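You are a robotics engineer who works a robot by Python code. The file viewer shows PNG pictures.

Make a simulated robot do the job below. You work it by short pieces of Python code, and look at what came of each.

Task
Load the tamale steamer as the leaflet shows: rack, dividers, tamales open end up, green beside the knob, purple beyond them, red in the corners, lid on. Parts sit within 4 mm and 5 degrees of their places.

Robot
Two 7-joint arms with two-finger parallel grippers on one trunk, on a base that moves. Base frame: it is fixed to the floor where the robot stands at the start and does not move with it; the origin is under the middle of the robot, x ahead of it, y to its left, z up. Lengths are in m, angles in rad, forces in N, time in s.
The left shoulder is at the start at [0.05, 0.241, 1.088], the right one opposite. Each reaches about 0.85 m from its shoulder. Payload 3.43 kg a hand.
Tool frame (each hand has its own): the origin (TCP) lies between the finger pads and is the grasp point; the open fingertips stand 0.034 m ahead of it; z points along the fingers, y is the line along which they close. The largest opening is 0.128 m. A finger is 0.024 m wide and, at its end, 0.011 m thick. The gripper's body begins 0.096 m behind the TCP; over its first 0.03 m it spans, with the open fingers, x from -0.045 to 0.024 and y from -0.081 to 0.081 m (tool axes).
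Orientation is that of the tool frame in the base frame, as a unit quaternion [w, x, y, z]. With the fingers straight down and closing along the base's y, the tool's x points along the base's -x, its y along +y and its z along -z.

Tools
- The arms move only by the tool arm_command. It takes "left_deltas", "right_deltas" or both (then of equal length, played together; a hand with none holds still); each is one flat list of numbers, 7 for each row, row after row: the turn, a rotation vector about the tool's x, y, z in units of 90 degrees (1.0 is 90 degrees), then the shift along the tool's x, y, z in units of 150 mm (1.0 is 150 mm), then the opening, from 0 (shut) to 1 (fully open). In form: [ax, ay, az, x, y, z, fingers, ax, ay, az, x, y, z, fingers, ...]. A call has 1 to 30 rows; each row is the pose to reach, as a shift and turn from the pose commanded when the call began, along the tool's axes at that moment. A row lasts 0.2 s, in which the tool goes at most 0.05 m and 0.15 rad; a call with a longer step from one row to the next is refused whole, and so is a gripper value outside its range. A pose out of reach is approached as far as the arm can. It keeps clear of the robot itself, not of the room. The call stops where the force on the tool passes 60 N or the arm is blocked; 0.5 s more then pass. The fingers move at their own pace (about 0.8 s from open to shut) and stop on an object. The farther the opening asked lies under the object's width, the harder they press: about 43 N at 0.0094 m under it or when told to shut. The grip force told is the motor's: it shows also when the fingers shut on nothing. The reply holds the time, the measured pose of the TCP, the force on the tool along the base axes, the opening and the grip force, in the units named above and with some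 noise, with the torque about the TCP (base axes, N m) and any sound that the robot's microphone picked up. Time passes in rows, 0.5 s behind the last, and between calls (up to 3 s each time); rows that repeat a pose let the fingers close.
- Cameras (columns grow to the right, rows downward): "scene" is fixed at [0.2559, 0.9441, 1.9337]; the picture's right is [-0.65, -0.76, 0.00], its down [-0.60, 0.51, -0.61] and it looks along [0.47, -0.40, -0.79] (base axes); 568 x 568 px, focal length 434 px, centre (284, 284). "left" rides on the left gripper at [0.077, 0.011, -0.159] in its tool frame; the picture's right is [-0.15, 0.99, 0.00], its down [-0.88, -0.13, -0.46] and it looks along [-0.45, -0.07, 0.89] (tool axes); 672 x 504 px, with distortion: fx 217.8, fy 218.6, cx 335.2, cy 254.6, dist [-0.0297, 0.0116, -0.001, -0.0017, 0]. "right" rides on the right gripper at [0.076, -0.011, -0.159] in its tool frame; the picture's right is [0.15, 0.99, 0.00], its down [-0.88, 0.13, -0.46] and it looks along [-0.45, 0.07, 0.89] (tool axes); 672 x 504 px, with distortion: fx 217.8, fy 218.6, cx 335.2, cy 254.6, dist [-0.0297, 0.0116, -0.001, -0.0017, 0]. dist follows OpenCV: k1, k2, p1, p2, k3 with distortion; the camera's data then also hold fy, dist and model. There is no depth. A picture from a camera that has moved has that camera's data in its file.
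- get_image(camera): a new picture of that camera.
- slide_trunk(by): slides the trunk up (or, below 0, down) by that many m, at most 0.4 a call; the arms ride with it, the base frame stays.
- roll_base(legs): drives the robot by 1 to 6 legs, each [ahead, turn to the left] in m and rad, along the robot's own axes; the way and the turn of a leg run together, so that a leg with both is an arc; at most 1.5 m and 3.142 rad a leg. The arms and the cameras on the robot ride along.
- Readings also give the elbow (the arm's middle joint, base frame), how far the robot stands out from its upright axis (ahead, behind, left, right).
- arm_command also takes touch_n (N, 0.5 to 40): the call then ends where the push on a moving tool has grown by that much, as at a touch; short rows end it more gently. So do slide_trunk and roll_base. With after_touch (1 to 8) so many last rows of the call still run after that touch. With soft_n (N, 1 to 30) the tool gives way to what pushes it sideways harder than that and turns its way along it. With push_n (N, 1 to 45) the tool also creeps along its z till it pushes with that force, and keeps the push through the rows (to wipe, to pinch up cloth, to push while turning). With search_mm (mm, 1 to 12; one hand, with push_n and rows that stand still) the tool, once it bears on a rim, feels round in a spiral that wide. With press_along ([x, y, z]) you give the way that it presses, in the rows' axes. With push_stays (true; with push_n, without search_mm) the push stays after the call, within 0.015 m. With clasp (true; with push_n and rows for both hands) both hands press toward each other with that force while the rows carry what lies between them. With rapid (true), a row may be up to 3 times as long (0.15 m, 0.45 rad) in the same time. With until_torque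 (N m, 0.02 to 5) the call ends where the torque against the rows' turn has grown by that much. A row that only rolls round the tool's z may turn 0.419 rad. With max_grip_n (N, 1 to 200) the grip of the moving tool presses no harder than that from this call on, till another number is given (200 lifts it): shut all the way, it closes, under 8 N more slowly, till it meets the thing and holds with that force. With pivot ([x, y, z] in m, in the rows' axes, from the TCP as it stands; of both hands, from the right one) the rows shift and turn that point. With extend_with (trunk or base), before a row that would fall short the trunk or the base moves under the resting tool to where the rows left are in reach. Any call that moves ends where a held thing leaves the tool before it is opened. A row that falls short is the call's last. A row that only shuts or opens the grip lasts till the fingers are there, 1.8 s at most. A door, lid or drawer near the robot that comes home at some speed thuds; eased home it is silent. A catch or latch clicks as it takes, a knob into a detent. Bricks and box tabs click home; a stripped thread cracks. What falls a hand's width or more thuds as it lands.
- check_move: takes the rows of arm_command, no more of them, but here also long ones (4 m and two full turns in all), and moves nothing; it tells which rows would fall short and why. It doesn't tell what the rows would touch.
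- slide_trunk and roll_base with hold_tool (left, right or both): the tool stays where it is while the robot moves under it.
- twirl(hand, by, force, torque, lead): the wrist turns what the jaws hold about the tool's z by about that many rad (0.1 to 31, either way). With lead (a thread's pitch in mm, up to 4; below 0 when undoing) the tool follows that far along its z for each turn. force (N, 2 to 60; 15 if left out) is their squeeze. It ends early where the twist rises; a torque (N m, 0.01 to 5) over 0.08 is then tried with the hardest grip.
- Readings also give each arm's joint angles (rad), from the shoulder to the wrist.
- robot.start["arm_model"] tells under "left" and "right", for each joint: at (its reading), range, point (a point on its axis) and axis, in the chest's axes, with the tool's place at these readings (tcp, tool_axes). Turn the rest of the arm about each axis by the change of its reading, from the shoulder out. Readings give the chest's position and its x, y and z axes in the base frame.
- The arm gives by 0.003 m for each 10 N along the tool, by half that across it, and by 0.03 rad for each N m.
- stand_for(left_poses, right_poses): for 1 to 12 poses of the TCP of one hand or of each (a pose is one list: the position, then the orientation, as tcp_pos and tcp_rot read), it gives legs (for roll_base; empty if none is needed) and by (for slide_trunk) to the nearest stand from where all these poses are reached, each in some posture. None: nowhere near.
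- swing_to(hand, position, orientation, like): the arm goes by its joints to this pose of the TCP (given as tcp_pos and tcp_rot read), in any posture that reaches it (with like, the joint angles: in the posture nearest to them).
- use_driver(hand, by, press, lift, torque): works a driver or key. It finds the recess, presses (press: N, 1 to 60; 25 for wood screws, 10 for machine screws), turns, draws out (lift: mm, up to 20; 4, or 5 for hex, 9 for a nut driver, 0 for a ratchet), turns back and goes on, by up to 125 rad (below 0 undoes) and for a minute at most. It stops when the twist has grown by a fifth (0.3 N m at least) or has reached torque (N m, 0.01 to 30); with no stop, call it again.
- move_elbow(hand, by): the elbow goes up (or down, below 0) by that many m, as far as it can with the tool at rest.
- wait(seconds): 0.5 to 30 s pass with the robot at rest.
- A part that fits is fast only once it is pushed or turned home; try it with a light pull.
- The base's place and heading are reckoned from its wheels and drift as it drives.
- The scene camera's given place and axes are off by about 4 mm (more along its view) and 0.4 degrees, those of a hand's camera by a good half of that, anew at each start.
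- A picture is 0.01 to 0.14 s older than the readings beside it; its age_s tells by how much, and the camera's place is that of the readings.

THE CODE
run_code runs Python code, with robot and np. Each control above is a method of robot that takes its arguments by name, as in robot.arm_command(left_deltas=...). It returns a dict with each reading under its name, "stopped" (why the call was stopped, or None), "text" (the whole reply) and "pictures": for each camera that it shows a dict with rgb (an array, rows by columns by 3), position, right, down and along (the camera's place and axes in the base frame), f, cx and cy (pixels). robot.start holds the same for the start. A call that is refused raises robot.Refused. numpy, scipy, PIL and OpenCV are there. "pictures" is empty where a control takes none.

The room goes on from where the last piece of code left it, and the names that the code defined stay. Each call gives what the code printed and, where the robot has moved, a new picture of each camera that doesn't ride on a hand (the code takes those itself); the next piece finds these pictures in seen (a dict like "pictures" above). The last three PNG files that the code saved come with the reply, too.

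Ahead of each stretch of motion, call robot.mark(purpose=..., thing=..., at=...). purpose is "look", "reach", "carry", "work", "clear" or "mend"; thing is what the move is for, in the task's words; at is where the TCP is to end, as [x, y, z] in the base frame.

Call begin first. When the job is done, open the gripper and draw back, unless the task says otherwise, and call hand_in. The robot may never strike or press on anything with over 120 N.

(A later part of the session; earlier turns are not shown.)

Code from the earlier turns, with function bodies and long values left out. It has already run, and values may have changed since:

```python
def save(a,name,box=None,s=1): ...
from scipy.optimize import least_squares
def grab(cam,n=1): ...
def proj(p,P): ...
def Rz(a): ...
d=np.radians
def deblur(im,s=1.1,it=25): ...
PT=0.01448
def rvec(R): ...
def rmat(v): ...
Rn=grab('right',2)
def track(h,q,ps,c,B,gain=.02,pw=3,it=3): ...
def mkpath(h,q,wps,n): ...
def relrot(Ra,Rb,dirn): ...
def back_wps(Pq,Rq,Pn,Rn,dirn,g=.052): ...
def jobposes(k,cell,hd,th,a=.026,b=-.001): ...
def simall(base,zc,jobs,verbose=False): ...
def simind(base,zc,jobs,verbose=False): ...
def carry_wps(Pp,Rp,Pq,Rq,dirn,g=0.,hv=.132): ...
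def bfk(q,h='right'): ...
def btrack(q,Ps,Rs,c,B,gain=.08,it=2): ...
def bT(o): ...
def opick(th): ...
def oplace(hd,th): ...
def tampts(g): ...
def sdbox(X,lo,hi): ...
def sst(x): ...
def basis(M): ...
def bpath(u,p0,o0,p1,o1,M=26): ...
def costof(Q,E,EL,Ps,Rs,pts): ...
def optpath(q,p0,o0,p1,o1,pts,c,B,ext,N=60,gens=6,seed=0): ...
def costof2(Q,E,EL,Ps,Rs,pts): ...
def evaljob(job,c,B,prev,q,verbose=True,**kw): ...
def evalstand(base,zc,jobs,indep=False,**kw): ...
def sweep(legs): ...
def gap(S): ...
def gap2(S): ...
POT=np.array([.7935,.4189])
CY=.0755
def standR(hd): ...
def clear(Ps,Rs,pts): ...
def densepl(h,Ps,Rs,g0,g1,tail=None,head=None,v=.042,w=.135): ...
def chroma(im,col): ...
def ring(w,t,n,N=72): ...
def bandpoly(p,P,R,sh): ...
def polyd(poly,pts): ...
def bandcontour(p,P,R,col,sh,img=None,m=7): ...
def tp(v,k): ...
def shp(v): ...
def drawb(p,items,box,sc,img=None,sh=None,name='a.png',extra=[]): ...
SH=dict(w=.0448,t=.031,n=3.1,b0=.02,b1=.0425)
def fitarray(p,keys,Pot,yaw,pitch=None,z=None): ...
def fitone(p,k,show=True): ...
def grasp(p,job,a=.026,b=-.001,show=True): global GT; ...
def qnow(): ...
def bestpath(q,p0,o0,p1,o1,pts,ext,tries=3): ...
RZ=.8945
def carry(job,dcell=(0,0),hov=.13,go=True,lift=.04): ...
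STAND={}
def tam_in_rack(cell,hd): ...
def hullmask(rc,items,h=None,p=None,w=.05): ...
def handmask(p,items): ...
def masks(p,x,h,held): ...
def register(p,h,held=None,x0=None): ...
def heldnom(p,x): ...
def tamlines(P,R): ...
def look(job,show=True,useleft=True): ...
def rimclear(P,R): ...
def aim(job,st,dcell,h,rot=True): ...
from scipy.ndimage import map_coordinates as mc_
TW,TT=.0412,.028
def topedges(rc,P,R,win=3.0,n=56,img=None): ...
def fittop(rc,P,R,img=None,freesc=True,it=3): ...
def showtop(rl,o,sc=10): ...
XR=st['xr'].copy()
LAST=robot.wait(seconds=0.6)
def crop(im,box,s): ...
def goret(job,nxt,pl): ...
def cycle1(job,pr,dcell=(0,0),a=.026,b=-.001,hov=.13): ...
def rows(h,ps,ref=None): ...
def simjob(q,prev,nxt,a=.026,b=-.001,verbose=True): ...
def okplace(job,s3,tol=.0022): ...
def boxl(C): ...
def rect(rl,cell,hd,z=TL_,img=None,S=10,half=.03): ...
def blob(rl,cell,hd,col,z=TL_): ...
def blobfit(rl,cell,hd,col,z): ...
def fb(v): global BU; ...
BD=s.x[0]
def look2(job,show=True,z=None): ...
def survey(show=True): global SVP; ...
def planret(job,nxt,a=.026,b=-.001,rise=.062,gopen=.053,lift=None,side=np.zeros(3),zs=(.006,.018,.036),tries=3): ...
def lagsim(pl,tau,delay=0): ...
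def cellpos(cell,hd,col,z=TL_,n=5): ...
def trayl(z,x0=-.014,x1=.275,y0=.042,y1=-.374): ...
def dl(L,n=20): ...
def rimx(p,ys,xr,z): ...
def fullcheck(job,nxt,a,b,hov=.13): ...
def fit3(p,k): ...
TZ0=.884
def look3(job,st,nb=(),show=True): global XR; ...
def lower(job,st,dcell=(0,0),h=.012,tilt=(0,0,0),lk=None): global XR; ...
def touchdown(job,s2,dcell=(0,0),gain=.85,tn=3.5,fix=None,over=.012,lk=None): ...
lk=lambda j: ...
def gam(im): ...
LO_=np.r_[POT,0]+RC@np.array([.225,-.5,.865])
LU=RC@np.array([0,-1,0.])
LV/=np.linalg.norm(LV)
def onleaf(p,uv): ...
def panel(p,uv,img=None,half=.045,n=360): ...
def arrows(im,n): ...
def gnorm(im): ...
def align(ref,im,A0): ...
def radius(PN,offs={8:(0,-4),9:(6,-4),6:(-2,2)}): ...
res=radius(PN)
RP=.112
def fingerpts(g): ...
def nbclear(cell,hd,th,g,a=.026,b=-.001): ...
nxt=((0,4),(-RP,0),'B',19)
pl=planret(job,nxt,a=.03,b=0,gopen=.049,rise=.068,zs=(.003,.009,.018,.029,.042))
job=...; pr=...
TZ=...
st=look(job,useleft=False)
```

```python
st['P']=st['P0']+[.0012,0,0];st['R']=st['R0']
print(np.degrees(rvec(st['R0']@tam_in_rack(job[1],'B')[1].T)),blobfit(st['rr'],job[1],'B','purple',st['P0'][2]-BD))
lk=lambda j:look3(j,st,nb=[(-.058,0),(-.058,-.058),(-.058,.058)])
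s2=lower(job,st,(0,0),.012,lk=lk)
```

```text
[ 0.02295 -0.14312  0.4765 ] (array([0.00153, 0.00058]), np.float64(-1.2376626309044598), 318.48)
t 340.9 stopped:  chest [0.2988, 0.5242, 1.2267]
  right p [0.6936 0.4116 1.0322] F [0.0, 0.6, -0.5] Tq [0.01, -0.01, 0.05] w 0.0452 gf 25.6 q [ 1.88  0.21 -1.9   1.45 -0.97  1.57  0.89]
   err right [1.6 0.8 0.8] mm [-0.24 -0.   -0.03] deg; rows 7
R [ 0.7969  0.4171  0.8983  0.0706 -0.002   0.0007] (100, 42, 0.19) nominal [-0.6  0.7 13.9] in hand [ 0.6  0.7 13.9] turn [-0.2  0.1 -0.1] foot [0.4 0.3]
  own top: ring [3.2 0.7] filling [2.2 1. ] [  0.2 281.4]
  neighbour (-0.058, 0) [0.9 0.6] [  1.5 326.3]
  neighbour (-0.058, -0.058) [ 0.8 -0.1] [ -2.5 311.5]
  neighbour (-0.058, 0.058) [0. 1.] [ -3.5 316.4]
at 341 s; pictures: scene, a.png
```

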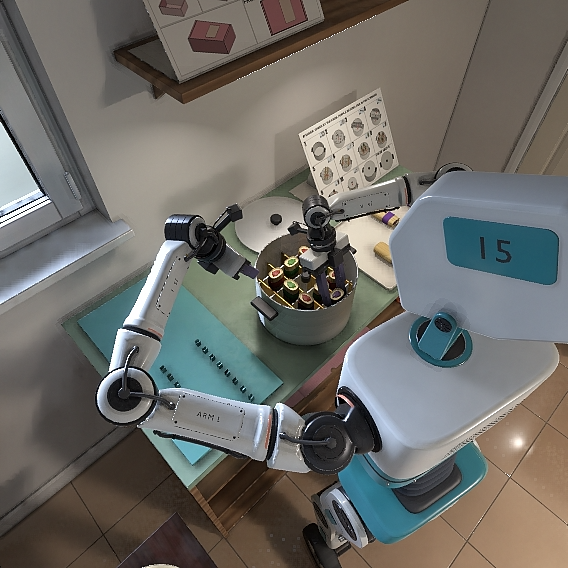

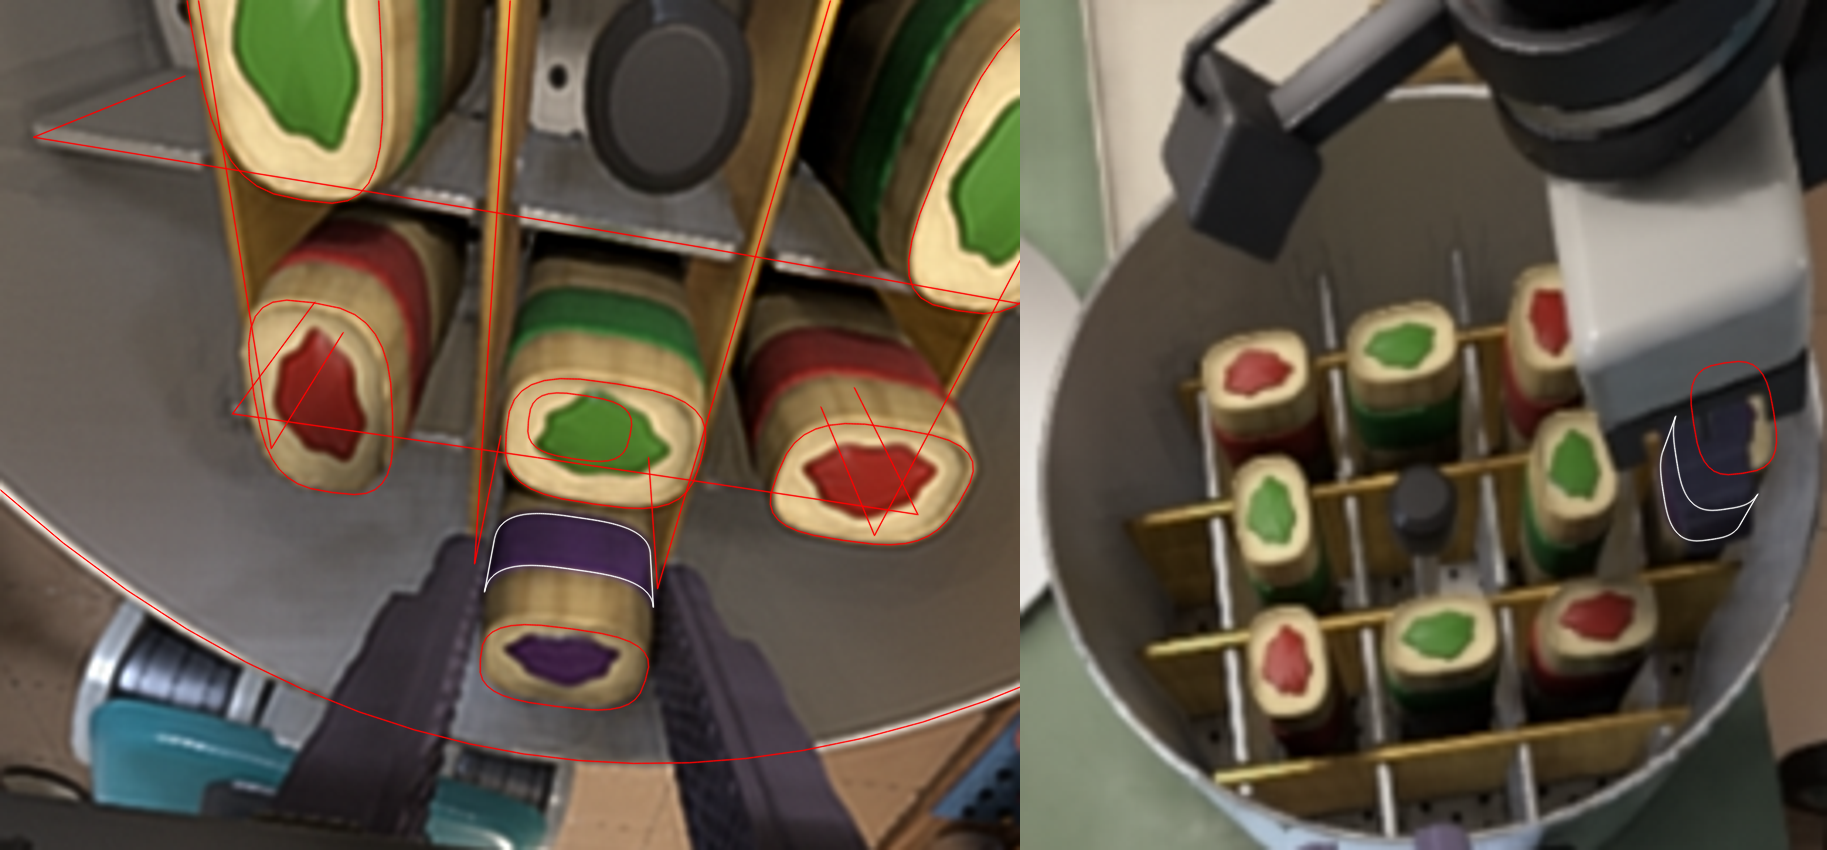

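```python
s3=touchdown(job,s2,(0,0),fix=(.0011,.0007,0),lk=lk)
```

```text
t 342.6 stopped: stopped in row 6 (right hand): the force on the tool changed by as much as was asked; the  chest [0.2986, 0.5242, 1.2266]
  right p [0.6919 0.4119 1.0194] F [-0.4, -0.2, 0.7] Tq [0.05, -0.05, 0.01] w 0.0452 gf 25.8 q [ 1.86  0.21 -1.92  1.45 -0.99  1.54  0.89]
   err right [0.7 1.7 0. ] mm [-0.21 -0.12  0.08] deg; rows 9
R [ 0.7973  0.4159  0.8988  0.0719 -0.0026  0.001 ] (91, 35, 0.22) nominal [-1.2  0.2  1.1] in hand [0.  0.2 1.1] turn [-0.2  0.  -0.1] foot [-0.  -0.2]
  own top: ring [ 4.2 -0.2] filling [1.6 0.5] [  0.4 287.2]
  neighbour (-0.058, 0) [0.9 0.6] [  1.6 328.3]
  neighbour (-0.058, -0.058) [ 0.9 -0. ] [ -2.8 314.8]
  neighbour (-0.058, 0.058) [0.1 0.9] [ -3.5 318.6]
at 343 s; pictures: scene, a.png
```

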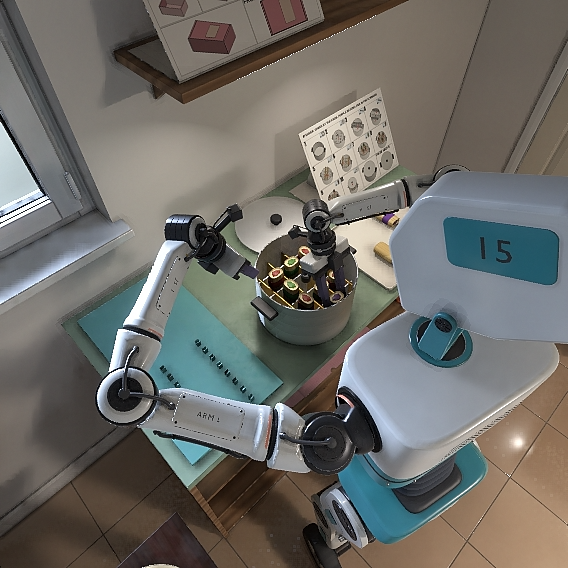

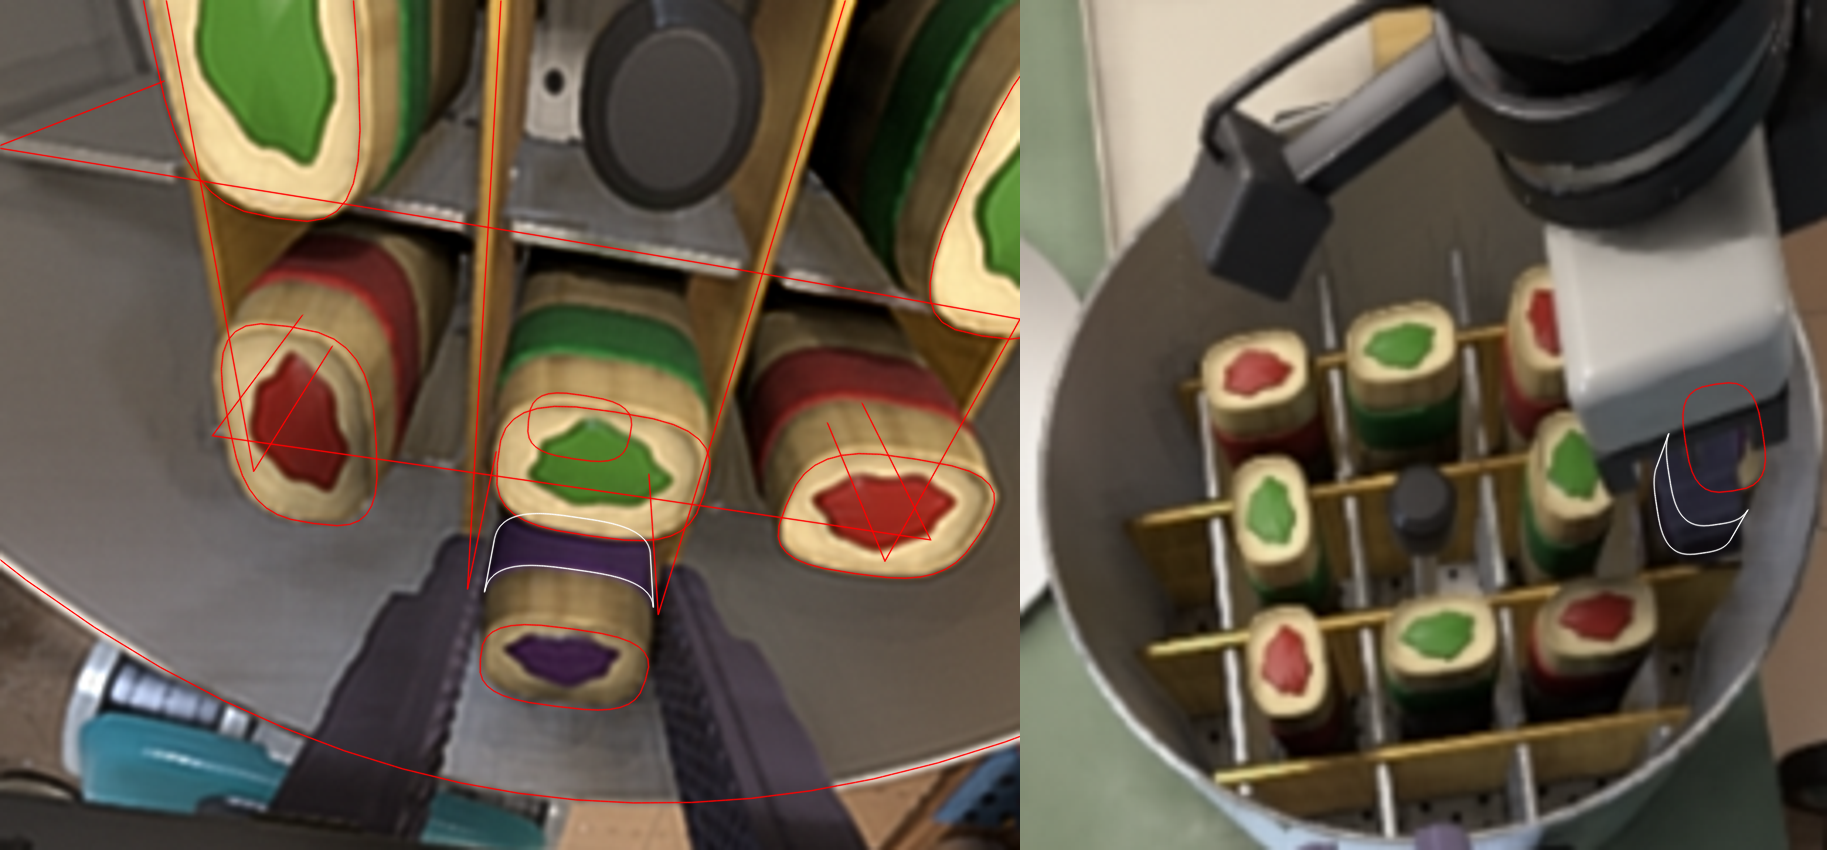

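```python
nxt=((1,3),(0,-RP),'R',25)
pl=planret(job,nxt,a=.028,b=0,gopen=.053,rise=.072,zs=(.004,.013,.027,.044))
if pl: goret(job,nxt,pl);job=nxt;sv=survey();pr=grab('right',6);fitone(pr,job[0])
```

```text
path cost 0.83 margin 0.32 clear 0.017 dense 0.018 rows 15 [ 1.5  1.2 -2.1  1.4 -2.2 -0.2  0.6]
opened to 0.0533 [0.4, 0.5, 0.1]
t 347.3 stopped:  chest [0.2998, 0.5244, 1.2277]
  right p [ 0.8337 -0.044   0.9453] F [-0.3, -0.2, -0.2] Tq [0.0, -0.03, 0.0] w 0.0533 gf 0.1 q [ 1.4   1.26 -1.96  1.38 -2.33 -0.16  0.75]
   err right [-0.5  0.   1.9] mm [ 0.14  0.27 -0.29] deg; rows 19
L [ 0.7916  0.4212  0.8935  0.0724 -0.0002  0.0012] (178, 77, 0.19)
green (0, -0.058) ring [0.4 0.1] yaw 1.3  filling [0.1 0.2] ang -0.7 area 297
green (-0.058, 0) ring [0.4 0.3] yaw 0.7  filling [0.4 0.5] ang 1.0 area 291
green (0.058, 0) ring [-0.8 -0.6] yaw -1.7  filling [-0.7 -0.1] ang -1.2 area 328
green (0, 0.058) ring [ 0.8 -0.5] yaw -3.9  filling [-0.  -0.9] ang 0.4 area 302
red (0.058, 0.058) ring [-0.2  0.8] yaw 0.1  filling [-0.1  0.9] ang -0.4 area 333
red (-0.058, 0.058) ring [-0.1  0.7] yaw -2.8  filling [-0.9  1.1] ang -1.2 area 287
red (-0.058, -0.058) ring [ 0.6 -0. ] yaw 0.0  filling [ 0.4 -0.2] ang -2.8 area 282
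red (0.058, -0.058) ring [-0.6  1.2] yaw -0.4  filling [-1.   1.3] ang -1.6 area 320
purple (-0.112, 0) ring [-1.1  0.7] yaw -1.6  filling [-0.5  0. ] ang -1.5 area 281
tamale (1, 3) off [-2.1  0.3  0. ] yaw 0.0003 res 0.5 113
at 347 s; pictures: scene, l.png, r.png
```

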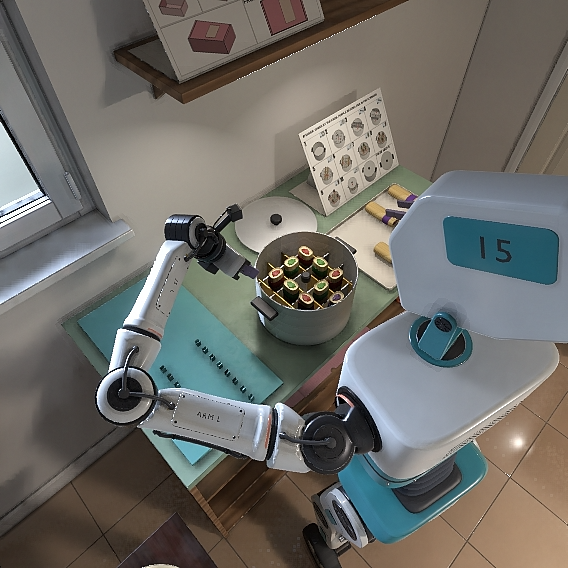

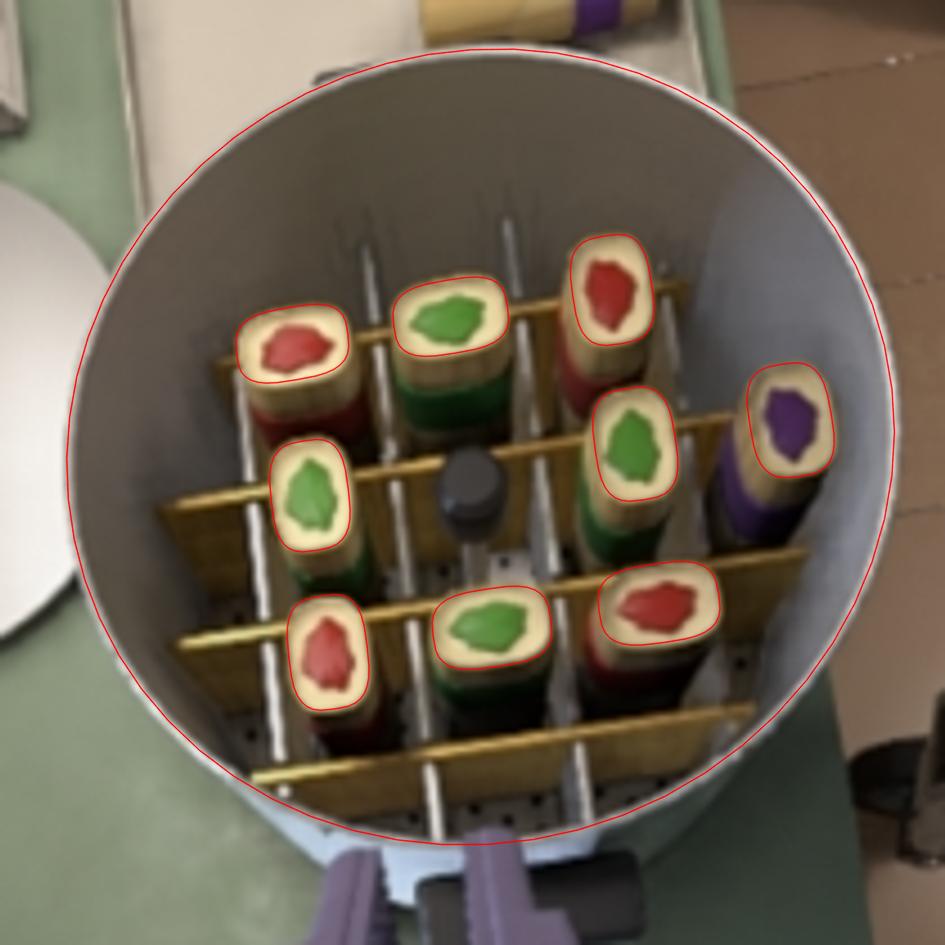

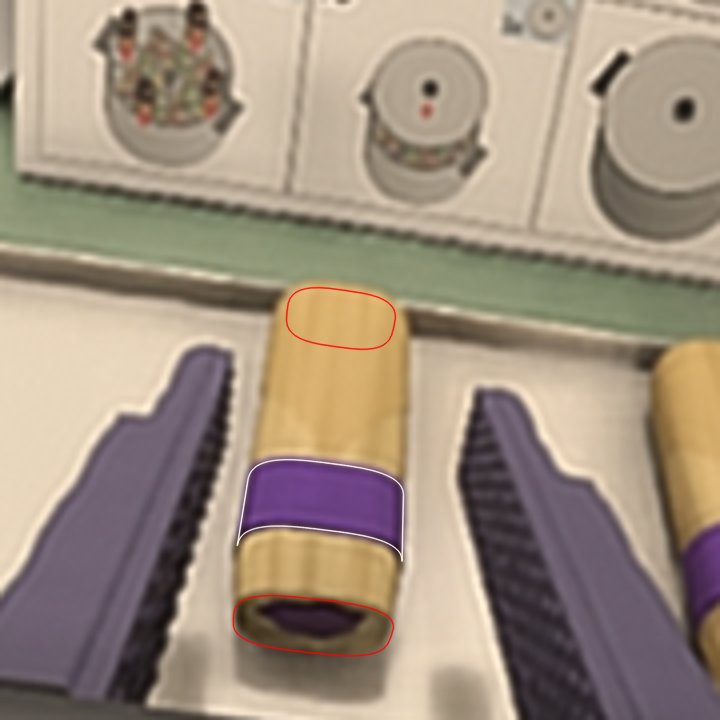

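```python
pr=grab('right',12);img=deblur(pr['rgb'],it=10)
def leafuv(p,c): return np.ravel(proj(p,(LO_+c[0]*LU+c[1]*LV)[None]))
cs={k:onleaf(Rn,uv) for k,uv in {7:(378,211),8:(462,226),9:(205,255)}.items()}
sh=onleaf(pr,(250+168/4,130+83/4))-cs[9];print(sh)
PN2={k:panel(pr,leafuv(pr,c+sh),img) for k,c in cs.items()}
save(np.hstack([gam(PN2[k]) for k in (7,8,9)]),'a.png')
```

```text
[0.00537 0.01972]
at 347 s; pictures: a.png
```

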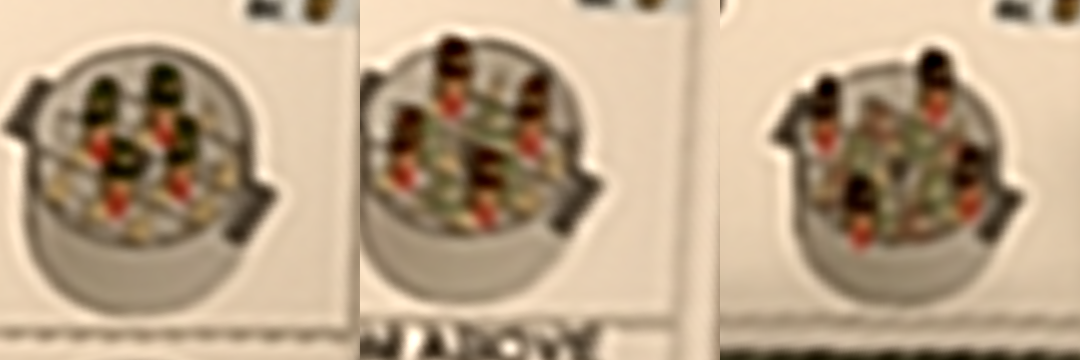

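```python
adj_={7:(-40,-8),8:(-72,-16),9:(-4,0)}
PN2={k:panel(pr,leafuv(pr,c+sh+np.array([adj_[k][0],-adj_[k][1]])*.00025),img) for k,c in cs.items()}
def report(res):
    d7=np.array([res[7][2]-res[7][0],res[7][3]-res[7][1]]);a8=res[8];d8=np.array([(a8[1]-a8[0]+a8[2]-a8[3])/2,(a8[2]-a8[1]+a8[3]-a8[0])/2]);d9=np.array([res[9][2]-res[9][0],res[9][3]-res[9][1]])
    for nm,dd in (('7',d7),('8',d8)): print('r from',nm,np.round(58*(d9*dd).sum(1)/(dd*dd).sum(1),1))
report(res);res2=radius(PN2,offs={8:(0,-2),9:(2,-4)});report(res2)
save(np.hstack([gam(PN2[k]) for k in (7,8,9)]),'a.png')
```

```text
r from 7 [112.1 113.3]
r from 8 [110.5 112.8]
8 [ 0.987 -0.022  0.     0.981] [ 0.1 -1.5] 0.011 [[161.7, 120.7], [242.3, 160.8], [197.5, 232.3], [115.1, 194.0]]
9 [0.909 0.039 0.004 0.902] [ 1.6 -2.8] 0.026 [[102.9, 138.0], [224.7, 105.3], [257.6, 211.8], [136.8, 244.0]]
7 [[139.9, 157.9], [203.9, 142.4], [219.7, 195.5], [156.4, 211.3]]
r from 7 [112.7 113.8]
r from 8 [110.  111.2]
at 347 s; pictures: a.png
```

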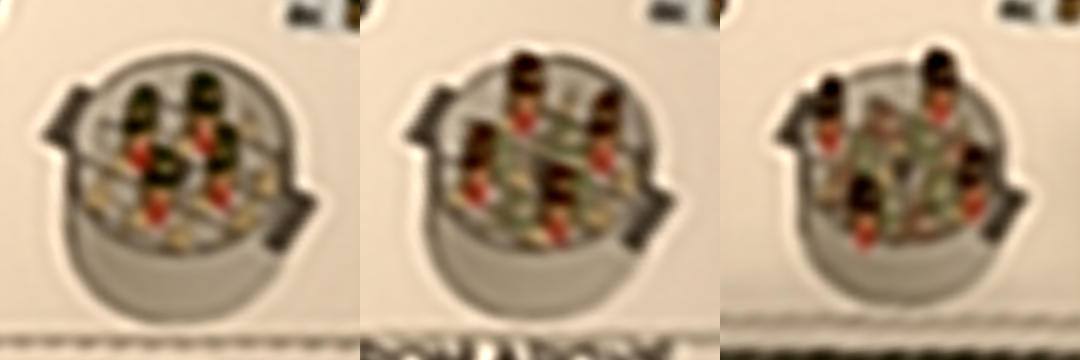

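```python
def lookp(job,off=(0,0)):
    """hover look for purple: known grip, checked by the filling"""
    global XR
    k,cell,hd,th=job;pr=grab('right',5);x0=np.array([*POT,RZ,CY,PT,0,0]);xr,ir=register(pr,'right',heldnom(pr,x0));XR=xr;P0,R0=heldnom(pr,xr)
    st=dict(P=P0+np.r_[off,0],R=R0,P0=P0,R0=R0,xr=xr);return look3(job,st,nb=[c for c in STAND if np.linalg.norm(np.array(c)-cell)<.09])
def cyclep(job,pr,a,b,tz=.884,hov=.15):
    global TZ
    TZ=tz
    try: grasp(pr,job,a=a,b=b,show=False)
    finally: TZ=TZ0
    w=LAST['right_grip_width'];assert not LAST['stopped'] and .042<w<.048,w
    assert carry(job,(0,0),hov=hov);assert not LAST['stopped']
    return lookp(job)
st=cyclep(job,pr,.028,0,.883)
```

```text
tamale (1, 3) off [-1.4  0.4 -1. ] yaw 0.0002 res 0.56 113
t 349.7 stopped:  chest [0.2996, 0.5243, 1.2277]
  right p [ 0.8326 -0.0435  0.8927] F [-0.6, 0.0, 0.0] Tq [-0.05, -0.01, 0.01] w 0.045 gf 25.4 q [ 1.16  1.18 -1.81  1.25 -2.2  -0.25  0.58]
   err right [-1.3 -0.6 -1.5] mm [-0.1   0.28 -0.02] deg; rows 6
path cost 1.75 margin 0.21 clear 0.011 [ 2.1  0.1 -2.   1.2 -1.3  1.8 -0.9]
t 354.0 stopped:  chest [0.2989, 0.5237, 1.2255]
  right p [0.798  0.3231 1.1663] F [0.6, 0.1, -0.2] Tq [0.04, 0.03, -0.02] w 0.0449 gf 25.1 q [ 2.15  0.09 -2.    1.19 -1.24  1.77 -0.89]
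   err right [-1.8  0.6 -1. ] mm [-0.02 -0.09 -0.24] deg; rows 19
R [ 0.7923  0.4224  0.897   0.0726 -0.0003 -0.0002] (88, 27, 0.12) nominal [ -0.1  -1.2 146.6] in hand [ -0.1  -1.2 146.6] turn [ 0.  -0.1 -0.1] foot [ 0.2 -1.1]
  own top: ring [0.7 2.5] filling [-0.6  2.5] [  4.8 283.3]
  neighbour (0, -0.058) [-0.   0.1] [  0.1 319. ]
  neighbour (-0.058, -0.058) [0.  0.2] [ -3.4 290.4]
  neighbour (0.058, -0.058) [-0.9  0.9] [ -0.3 339.2]
at 354 s; pictures: scene, a.png
```

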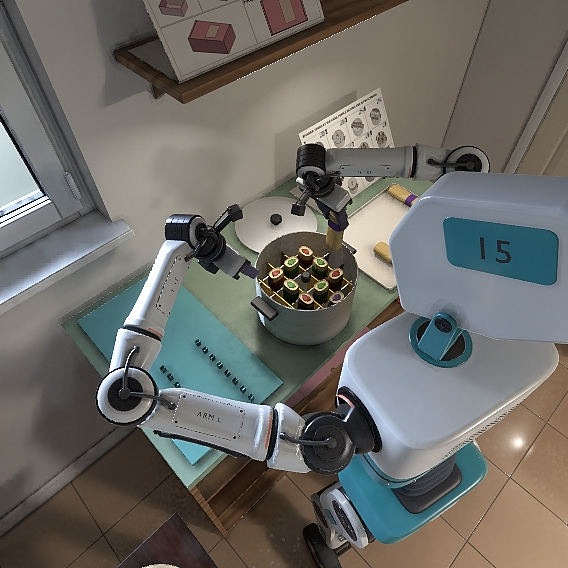

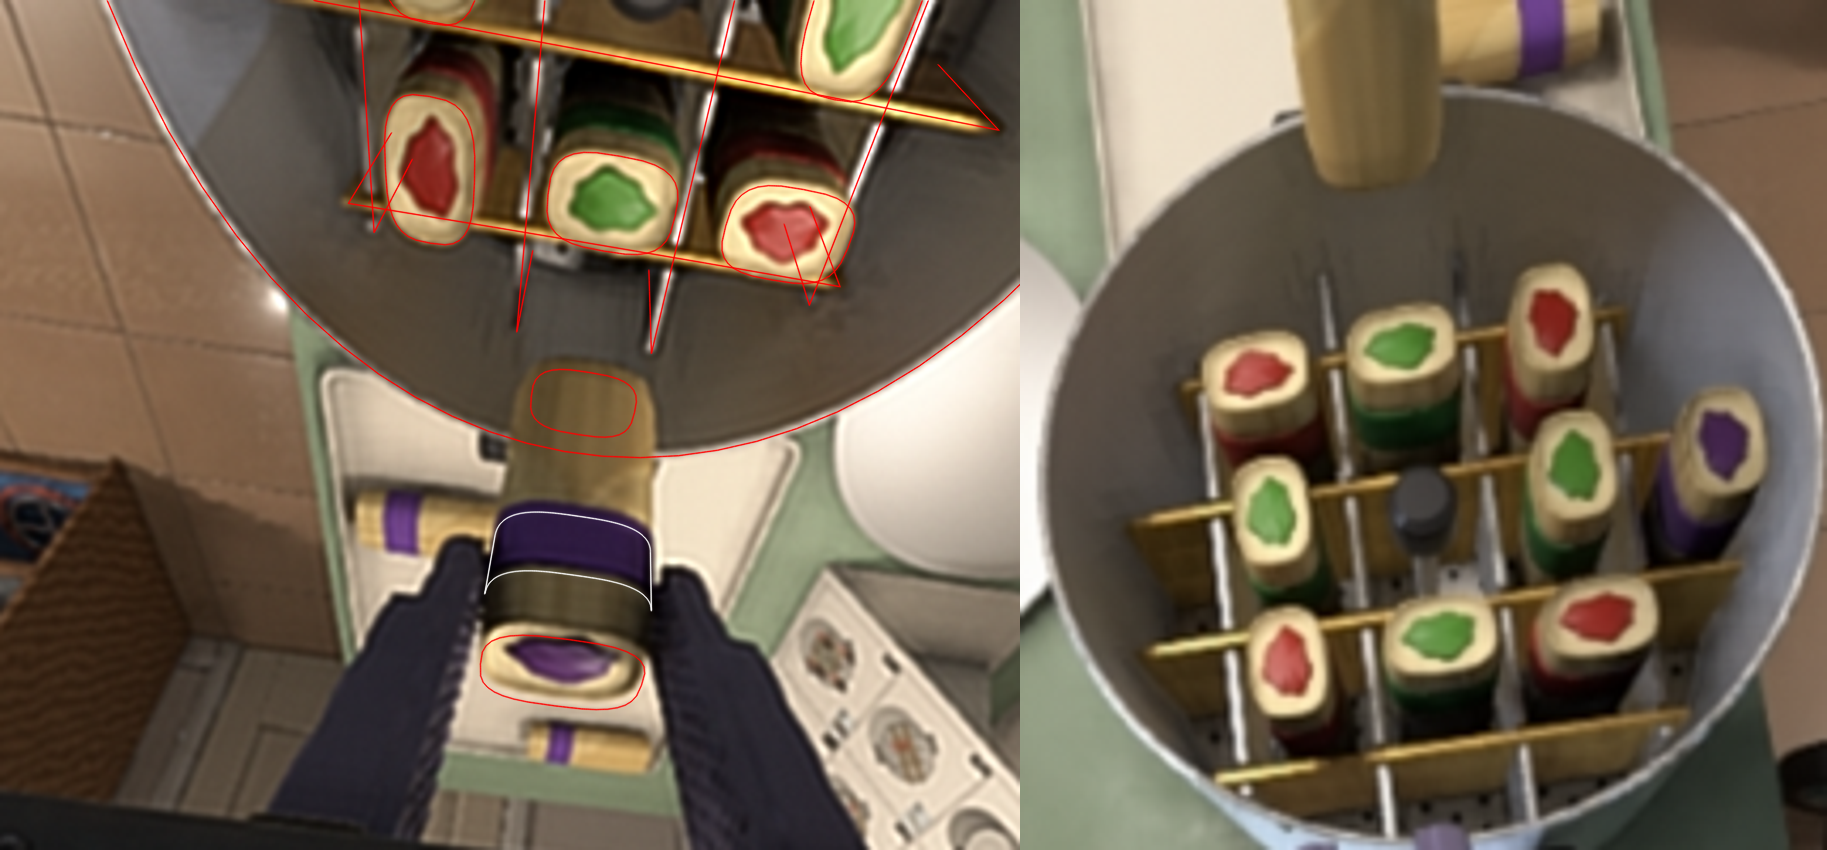

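```python
def inhand(st,job,show=True):
    k,cell,hd,th=job;rr=st['rr'];img=deblur(rr['rgb'],it=12);P0,R0=st['P0'],st['R0']
    s_=np.log(img[...,2].clip(3,255))-np.log(img[...,1].clip(3,255));lum=np.log(img[...,:2].mean(2).clip(3,255)+10)
    rgb=ring(SH['w'],SH['t'],3.1,96);sel=(rgb[:,1]>0)&(abs(rgb[:,0])<.019);rgb=rgb[sel];rgb=rgb[np.argsort(rgb[:,0])]
    def curve(P,R,x): return proj(rr,P+np.c_[np.full(len(rgb),x),rgb]@R.T)
    def pose_(v): return P0+R0@np.array([v[0],v[1],v[2]]),R0@rmat(np.array([v[3],v[4],0]))
    v=np.zeros(5)
    for win in (5,3,2):
        P,R=pose_(v);E=[]
        for x,sg in ((SH['b0'],1),(SH['b1'],-1)):
            uv=curve(P,R,x);pts=[]
            for u in uv[::2]:
                t=np.arange(-win-.5,win+.51,.25);val=mc_(lum,[u[1]+t,np.full(len(t),u[0])],order=1);gr=sg*(val[4:]-val[:-4]);i=gr.argmax()
                if 0<i<len(gr)-1 and gr[i]>.05:
                    lo,hi=max(i-4,0),i+5;w_=np.maximum(gr[lo:hi]-.6*gr[i],0);pts.append([u[0],u[1]+t[2:-2][lo:hi]@w_/w_.sum()])
            E.append(np.array(pts).reshape(-1,2))
        Et,_=topedges(rr,P,R,win=win,img=img);rt=ring(TW+.0008,TT+.0008,3.1,64)
        def f(v):
            P,R=pose_(v);r=[]
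            for x,e in zip((SH['b0'],SH['b1']),E):
                c=curve(P,R,x);c=c[np.argsort(c[:,0])];r+=list(e[:,1]-np.interp(e[:,0],c[:,0],c[:,1]))
            r+=list(polyd(proj(rr,P+np.c_[np.zeros(64),rt]@R.T),Et))
            r=np.array(r)/.3;return np.r_[np.sign(r)*np.sqrt(2*np.log1p(r*r/2))*.4,v[0]/.0015,v[1]/.0008,v[2]/.003,v[3]/.03,v[4]/.008]
        s=least_squares(f,v+1e-5,x_scale=[1e-3,1e-3,1e-3,.02,.01]);v=s.x
    P,R=pose_(v);Pw,Rw=tam_in_rack(cell,hd)
    print('in hand (along, across, up) mm',np.round(v[:3]*1000,1),'roll,pitch',np.round(np.degrees(v[3:]),1),'-> top',np.round((P-Pw)*1000,1),'turn',np.round(np.degrees(rvec(R@Rw.T)),1))
    if show:
        a=drawb(rr,[(P,R)],(295,150,385,280),7,np.clip((np.clip(img,0,255)/255.)**.7*255,0,255),name=None,extra=tamlines(P,R))
        rl=st['rl'];u=np.ravel(proj(rl,(P+R[:,0]*.07)[None]));bx=(int(u[0]-45),max(0,int(u[1]-65)));bx=bx+(bx[0]+90,bx[1]+130)
        b=drawb(rl,[(P,R)],bx,7,name=None,extra=tamlines(P,R));save(np.hstack([a,b]),'a.png')
    o=dict(st);o['P']=P;o['R']=R;return o
st=inhand(st,job)
```

```text
in hand (along, across, up) mm [ 0.7 -0.5  2.8] roll,pitch [1.5 0.1] -> top [  0.4   1.7 145.9] turn [-0.  -0.1 -1.6]
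at 354 s; pictures: a.png
```

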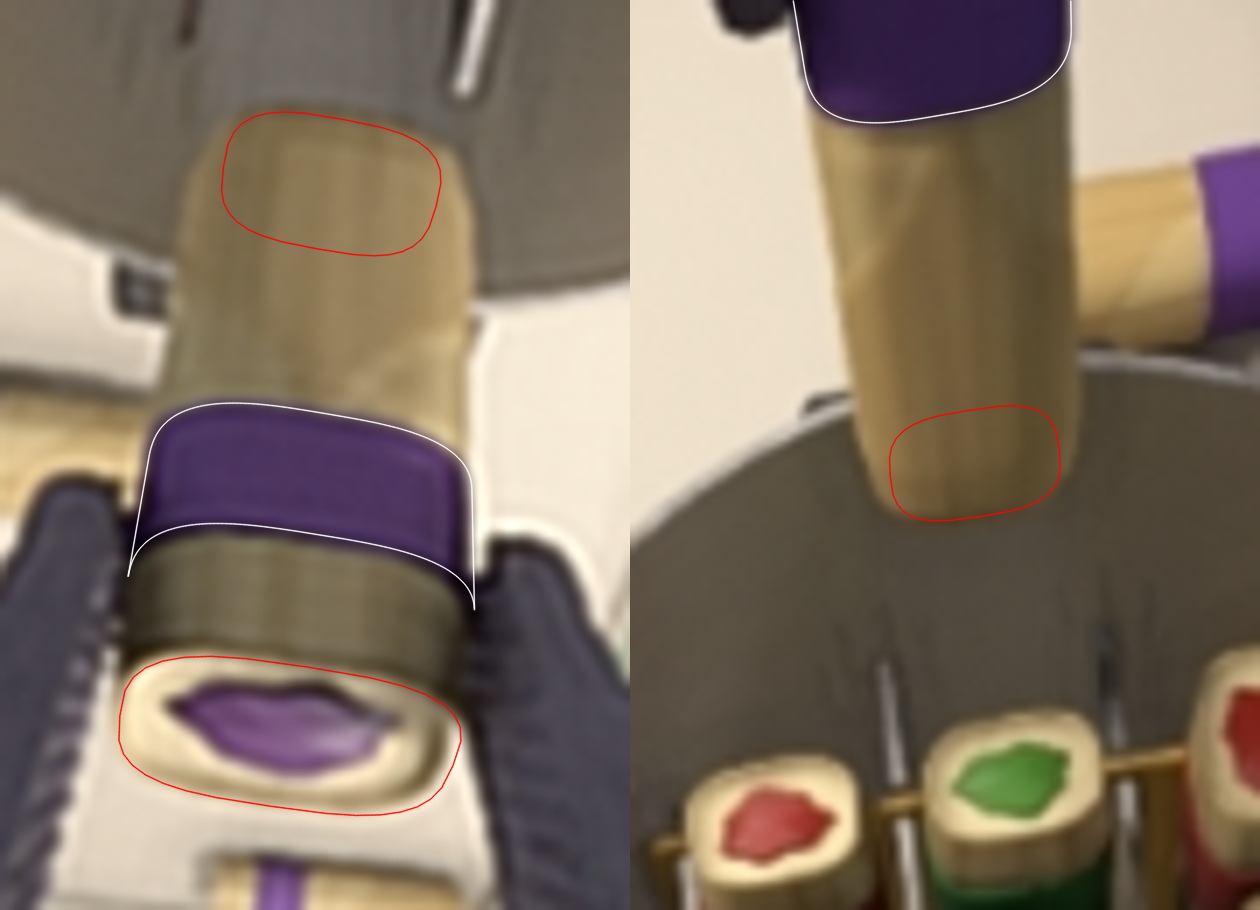

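```python
st['P'][0]-=.0004;st['R']=Rz(d(.5))@st['R']
lk=lambda j:look3(j,st,nb=[c for c in STAND if np.linalg.norm(np.array(c)-j[1])<.09])
s2=lower(job,st,(0,.001),.012,lk=lk)
```

```text
t 355.7 stopped:  chest [0.2985, 0.5232, 1.2286]
  right p [0.8004 0.3221 1.032 ] F [-0.6, -0.5, -1.2] Tq [-0.01, 0.01, 0.0] w 0.0449 gf 25.1 q [ 1.96  0.1  -2.1   1.33 -1.36  1.55 -0.74]
   err right [ 1.5  0.1 -1. ] mm [-0.2  -0.09  0.03] deg; rows 7
R [ 0.7937  0.4228  0.8966  0.0753 -0.0006 -0.0006] (67, 46, 0.14) nominal [ 1.9 -1.2 13.4] in hand [ 2.   1.6 12.7] turn [-0.2  0.1 -0.1] foot [1.8 1.3]
  own top: ring [2.  1.6] filling [1.6 1.6] [ -0.5 294.8]
  neighbour (0, -0.058) [-0.5  0.3] [ -0.1 348.5]
  neighbour (-0.058, -0.058) [-0.   1.2] [ -1.3 332. ]
  neighbour (0.058, -0.058) [-1.4  1. ] [ -0.8 351.5]
at 356 s; pictures: scene, a.png
```

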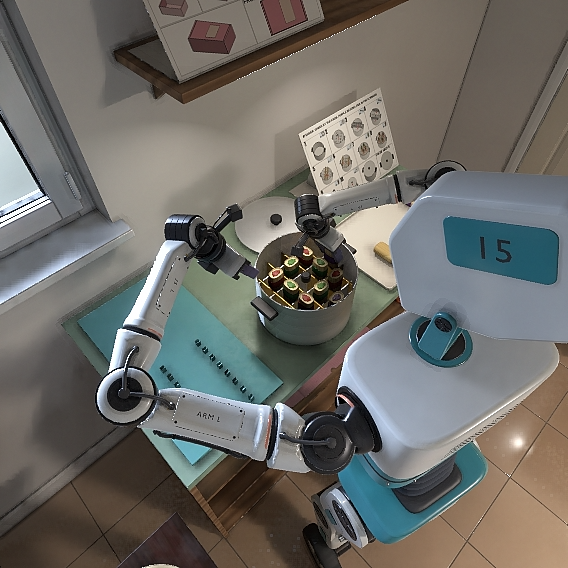

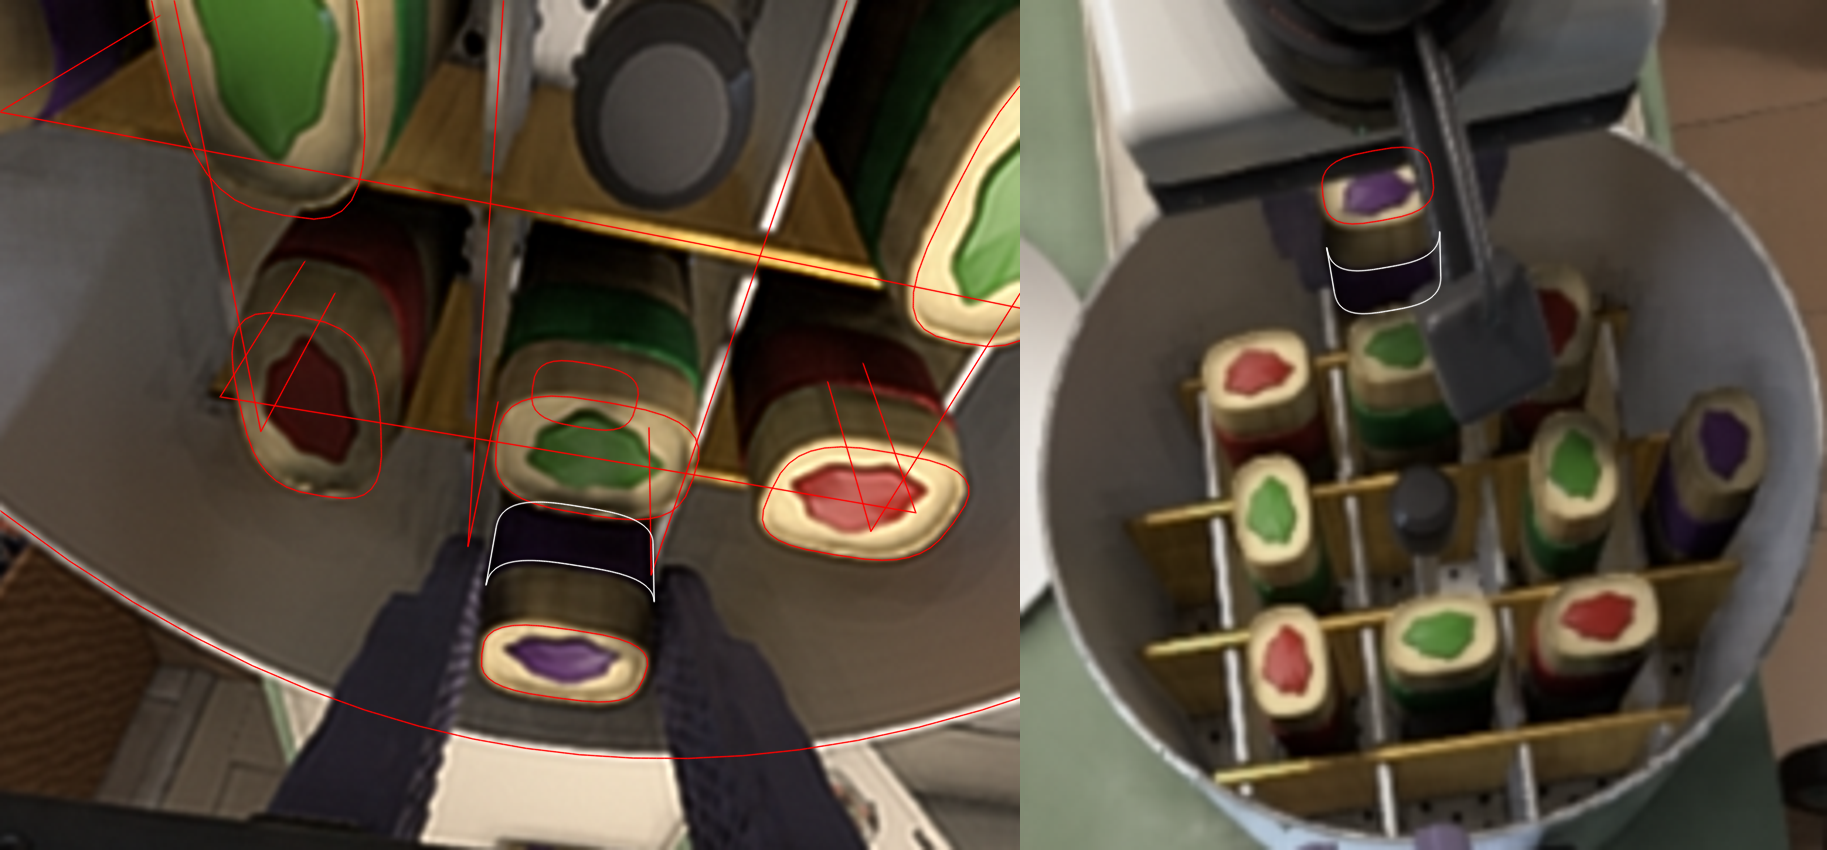

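```python
s3=touchdown(job,s2,(0,0),fix=(.0021,.0014,0),lk=lk)
```

```text
t 357.3 stopped: stopped in row 6 (right hand): the force on the tool changed by as much as was asked; the  chest [0.2983, 0.5232, 1.2286]
  right p [0.7971 0.3182 1.0179] F [0.2, 0.8, 0.0] Tq [0.0, -0.01, -0.03] w 0.0449 gf 25.0 q [ 1.94  0.1  -2.11  1.35 -1.37  1.53 -0.72]
   err right [-0.1 -2.5  0. ] mm [-0.12 -0.17  0.05] deg; rows 9
R [ 0.7935  0.4225  0.8965  0.0748 -0.0003 -0.001 ] (70, 35, 0.16) nominal [-1.2 -3.5 -0.6] in hand [-1.2 -0.6 -1.3] turn [-0.2  0.1  0. ] foot [-1.4 -1. ]
  own top: ring [-1.1 -0.4] filling [-1.4 -0.6] [ -1. 309.]
  neighbour (0, -0.058) [-0.3  0.2] [ -0.4 345.3]
  neighbour (-0.058, -0.058) [0.3 1. ] [ -1.1 331.4]
  neighbour (0.058, -0.058) [-1.2  1.2] [ -0.4 355. ]
at 357 s; pictures: scene, a.png
```

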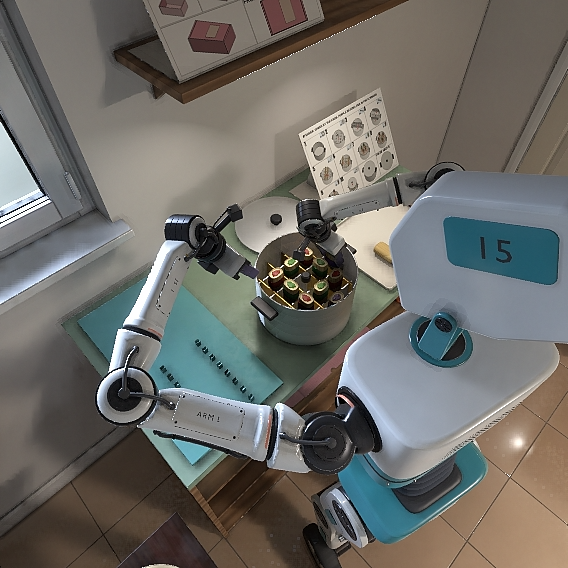

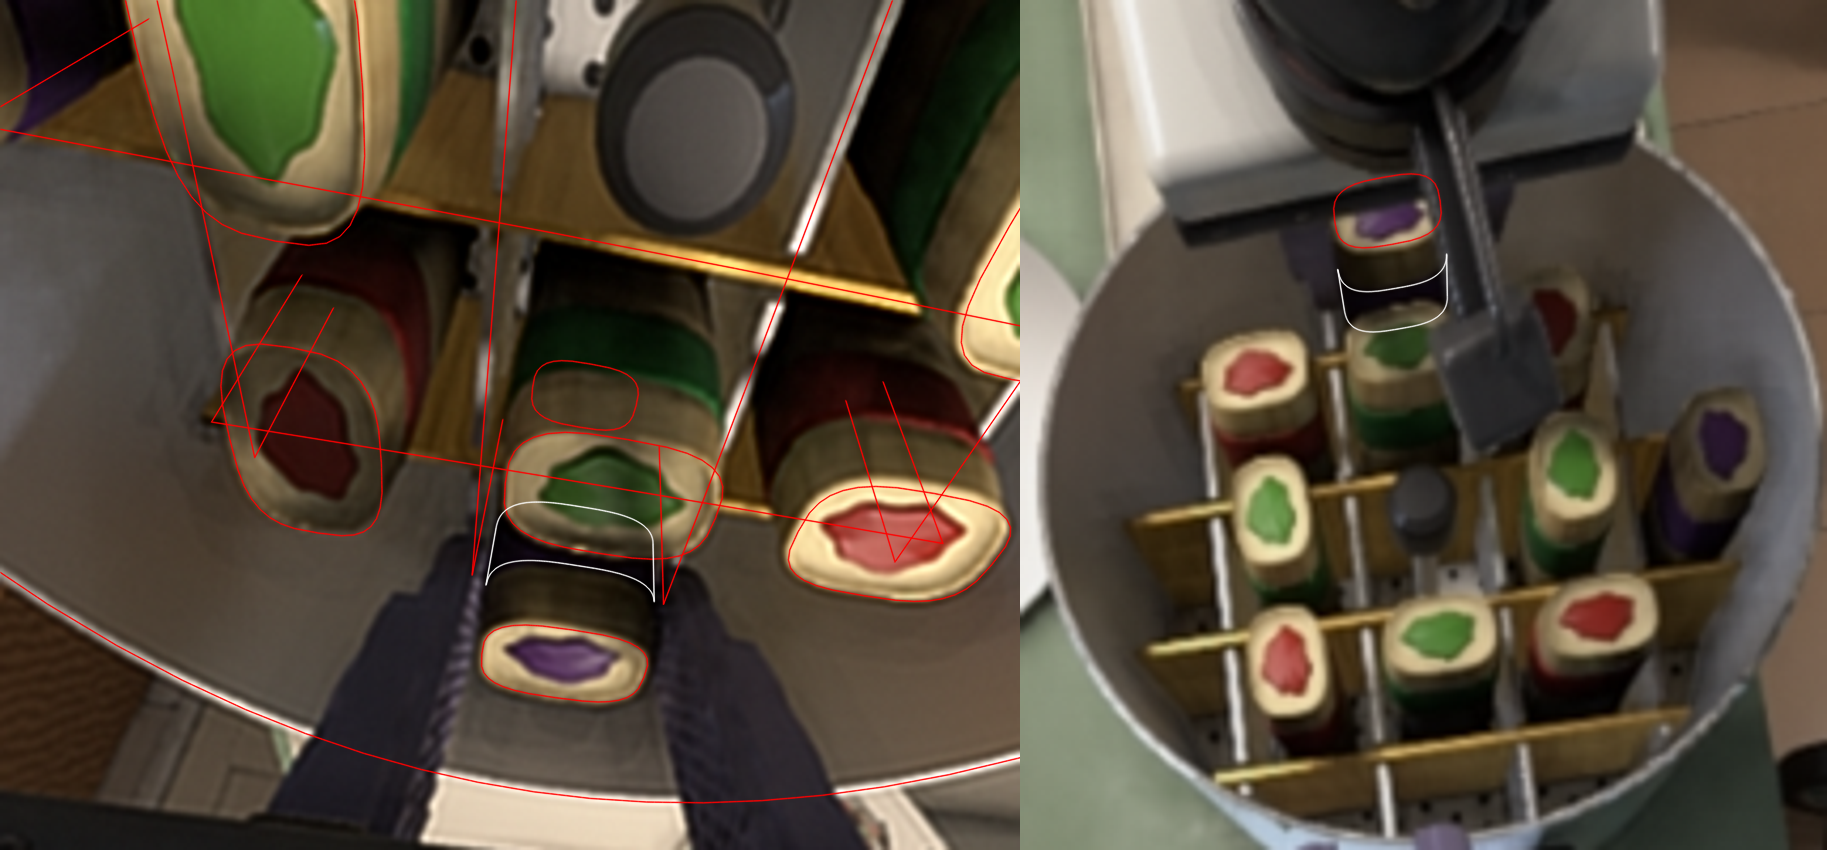

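```python
nxt=((1,5),(RP,0),'F',36)
pl=planret(job,nxt,a=.026,b=0,gopen=.0495,rise=.074,zs=(.003,.01,.021,.034,.049))
if pl: goret(job,nxt,pl);job=nxt;sv=survey();pr=grab('right',6);fitone(pr,job[0])
```

```text
path cost 1.64 margin 0.07 clear 0.016 dense 0.017 rows 18 [ 1.2  1.  -1.3  0.5 -0.7  0.8 -1.2]
opened to 0.0493 [1.0, -0.1, -0.2]
t 363.6 stopped:  chest [0.2983, 0.5232, 1.2285]
  right p [ 0.8461 -0.1758  0.9487] F [-0.1, 0.3, -0.5] Tq [0.01, 0.01, 0.03] w 0.0533 gf 0.0 q [ 1.23  0.98 -1.49  0.5  -0.55  0.76 -1.27]
   err right [ 0.6  0.6 -0.3] mm [ 0.12 -0.05 -0.02] deg; rows 23
L [0.7916 0.4211 0.8935 0.0722 0.     0.0012] (173, 78, 0.19)
green (0, -0.058) ring [ 0.4 -0.3] yaw 2.2  filling [0.1 0.2] ang -0.6 area 296
green (-0.058, 0) ring [0.5 0.3] yaw -0.0  filling [0.3 0.5] ang 1.0 area 292
green (0.058, 0) ring [-0.8 -0.5] yaw -1.8  filling [-0.7 -0.1] ang -0.8 area 336
green (0, 0.058) ring [ 0.9 -0.4] yaw -4.5  filling [-0.1 -0.9] ang -0.1 area 302
red (0.058, 0.058) ring [-0.3  0.7] yaw -0.3  filling [-0.2  0.9] ang -0.7 area 337
red (-0.058, 0.058) ring [-0.1  0.7] yaw -1.7  filling [-0.9  1.1] ang 0.2 area 289
red (-0.058, -0.058) ring [ 0.5 -0.2] yaw 0.4  filling [ 0.4 -0.4] ang -2.9 area 283
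red (0.058, -0.058) ring [-0.7  1.2] yaw 1.1  filling [-1.   1.2] ang -1.7 area 323
purple (-0.112, 0) ring [-1.5  1.5] yaw -7.4  filling [-0.6 -0. ] ang -1.1 area 281
purple (0, -0.112) ring [-0.4  0.9] yaw 0.2  filling [-1.   0.5] ang -1.0 area 269
tamale (1, 5) off [-0.  -0.3  0. ] yaw 0.0002 res 0.64 117
at 364 s; pictures: scene, l.png, r.png
```

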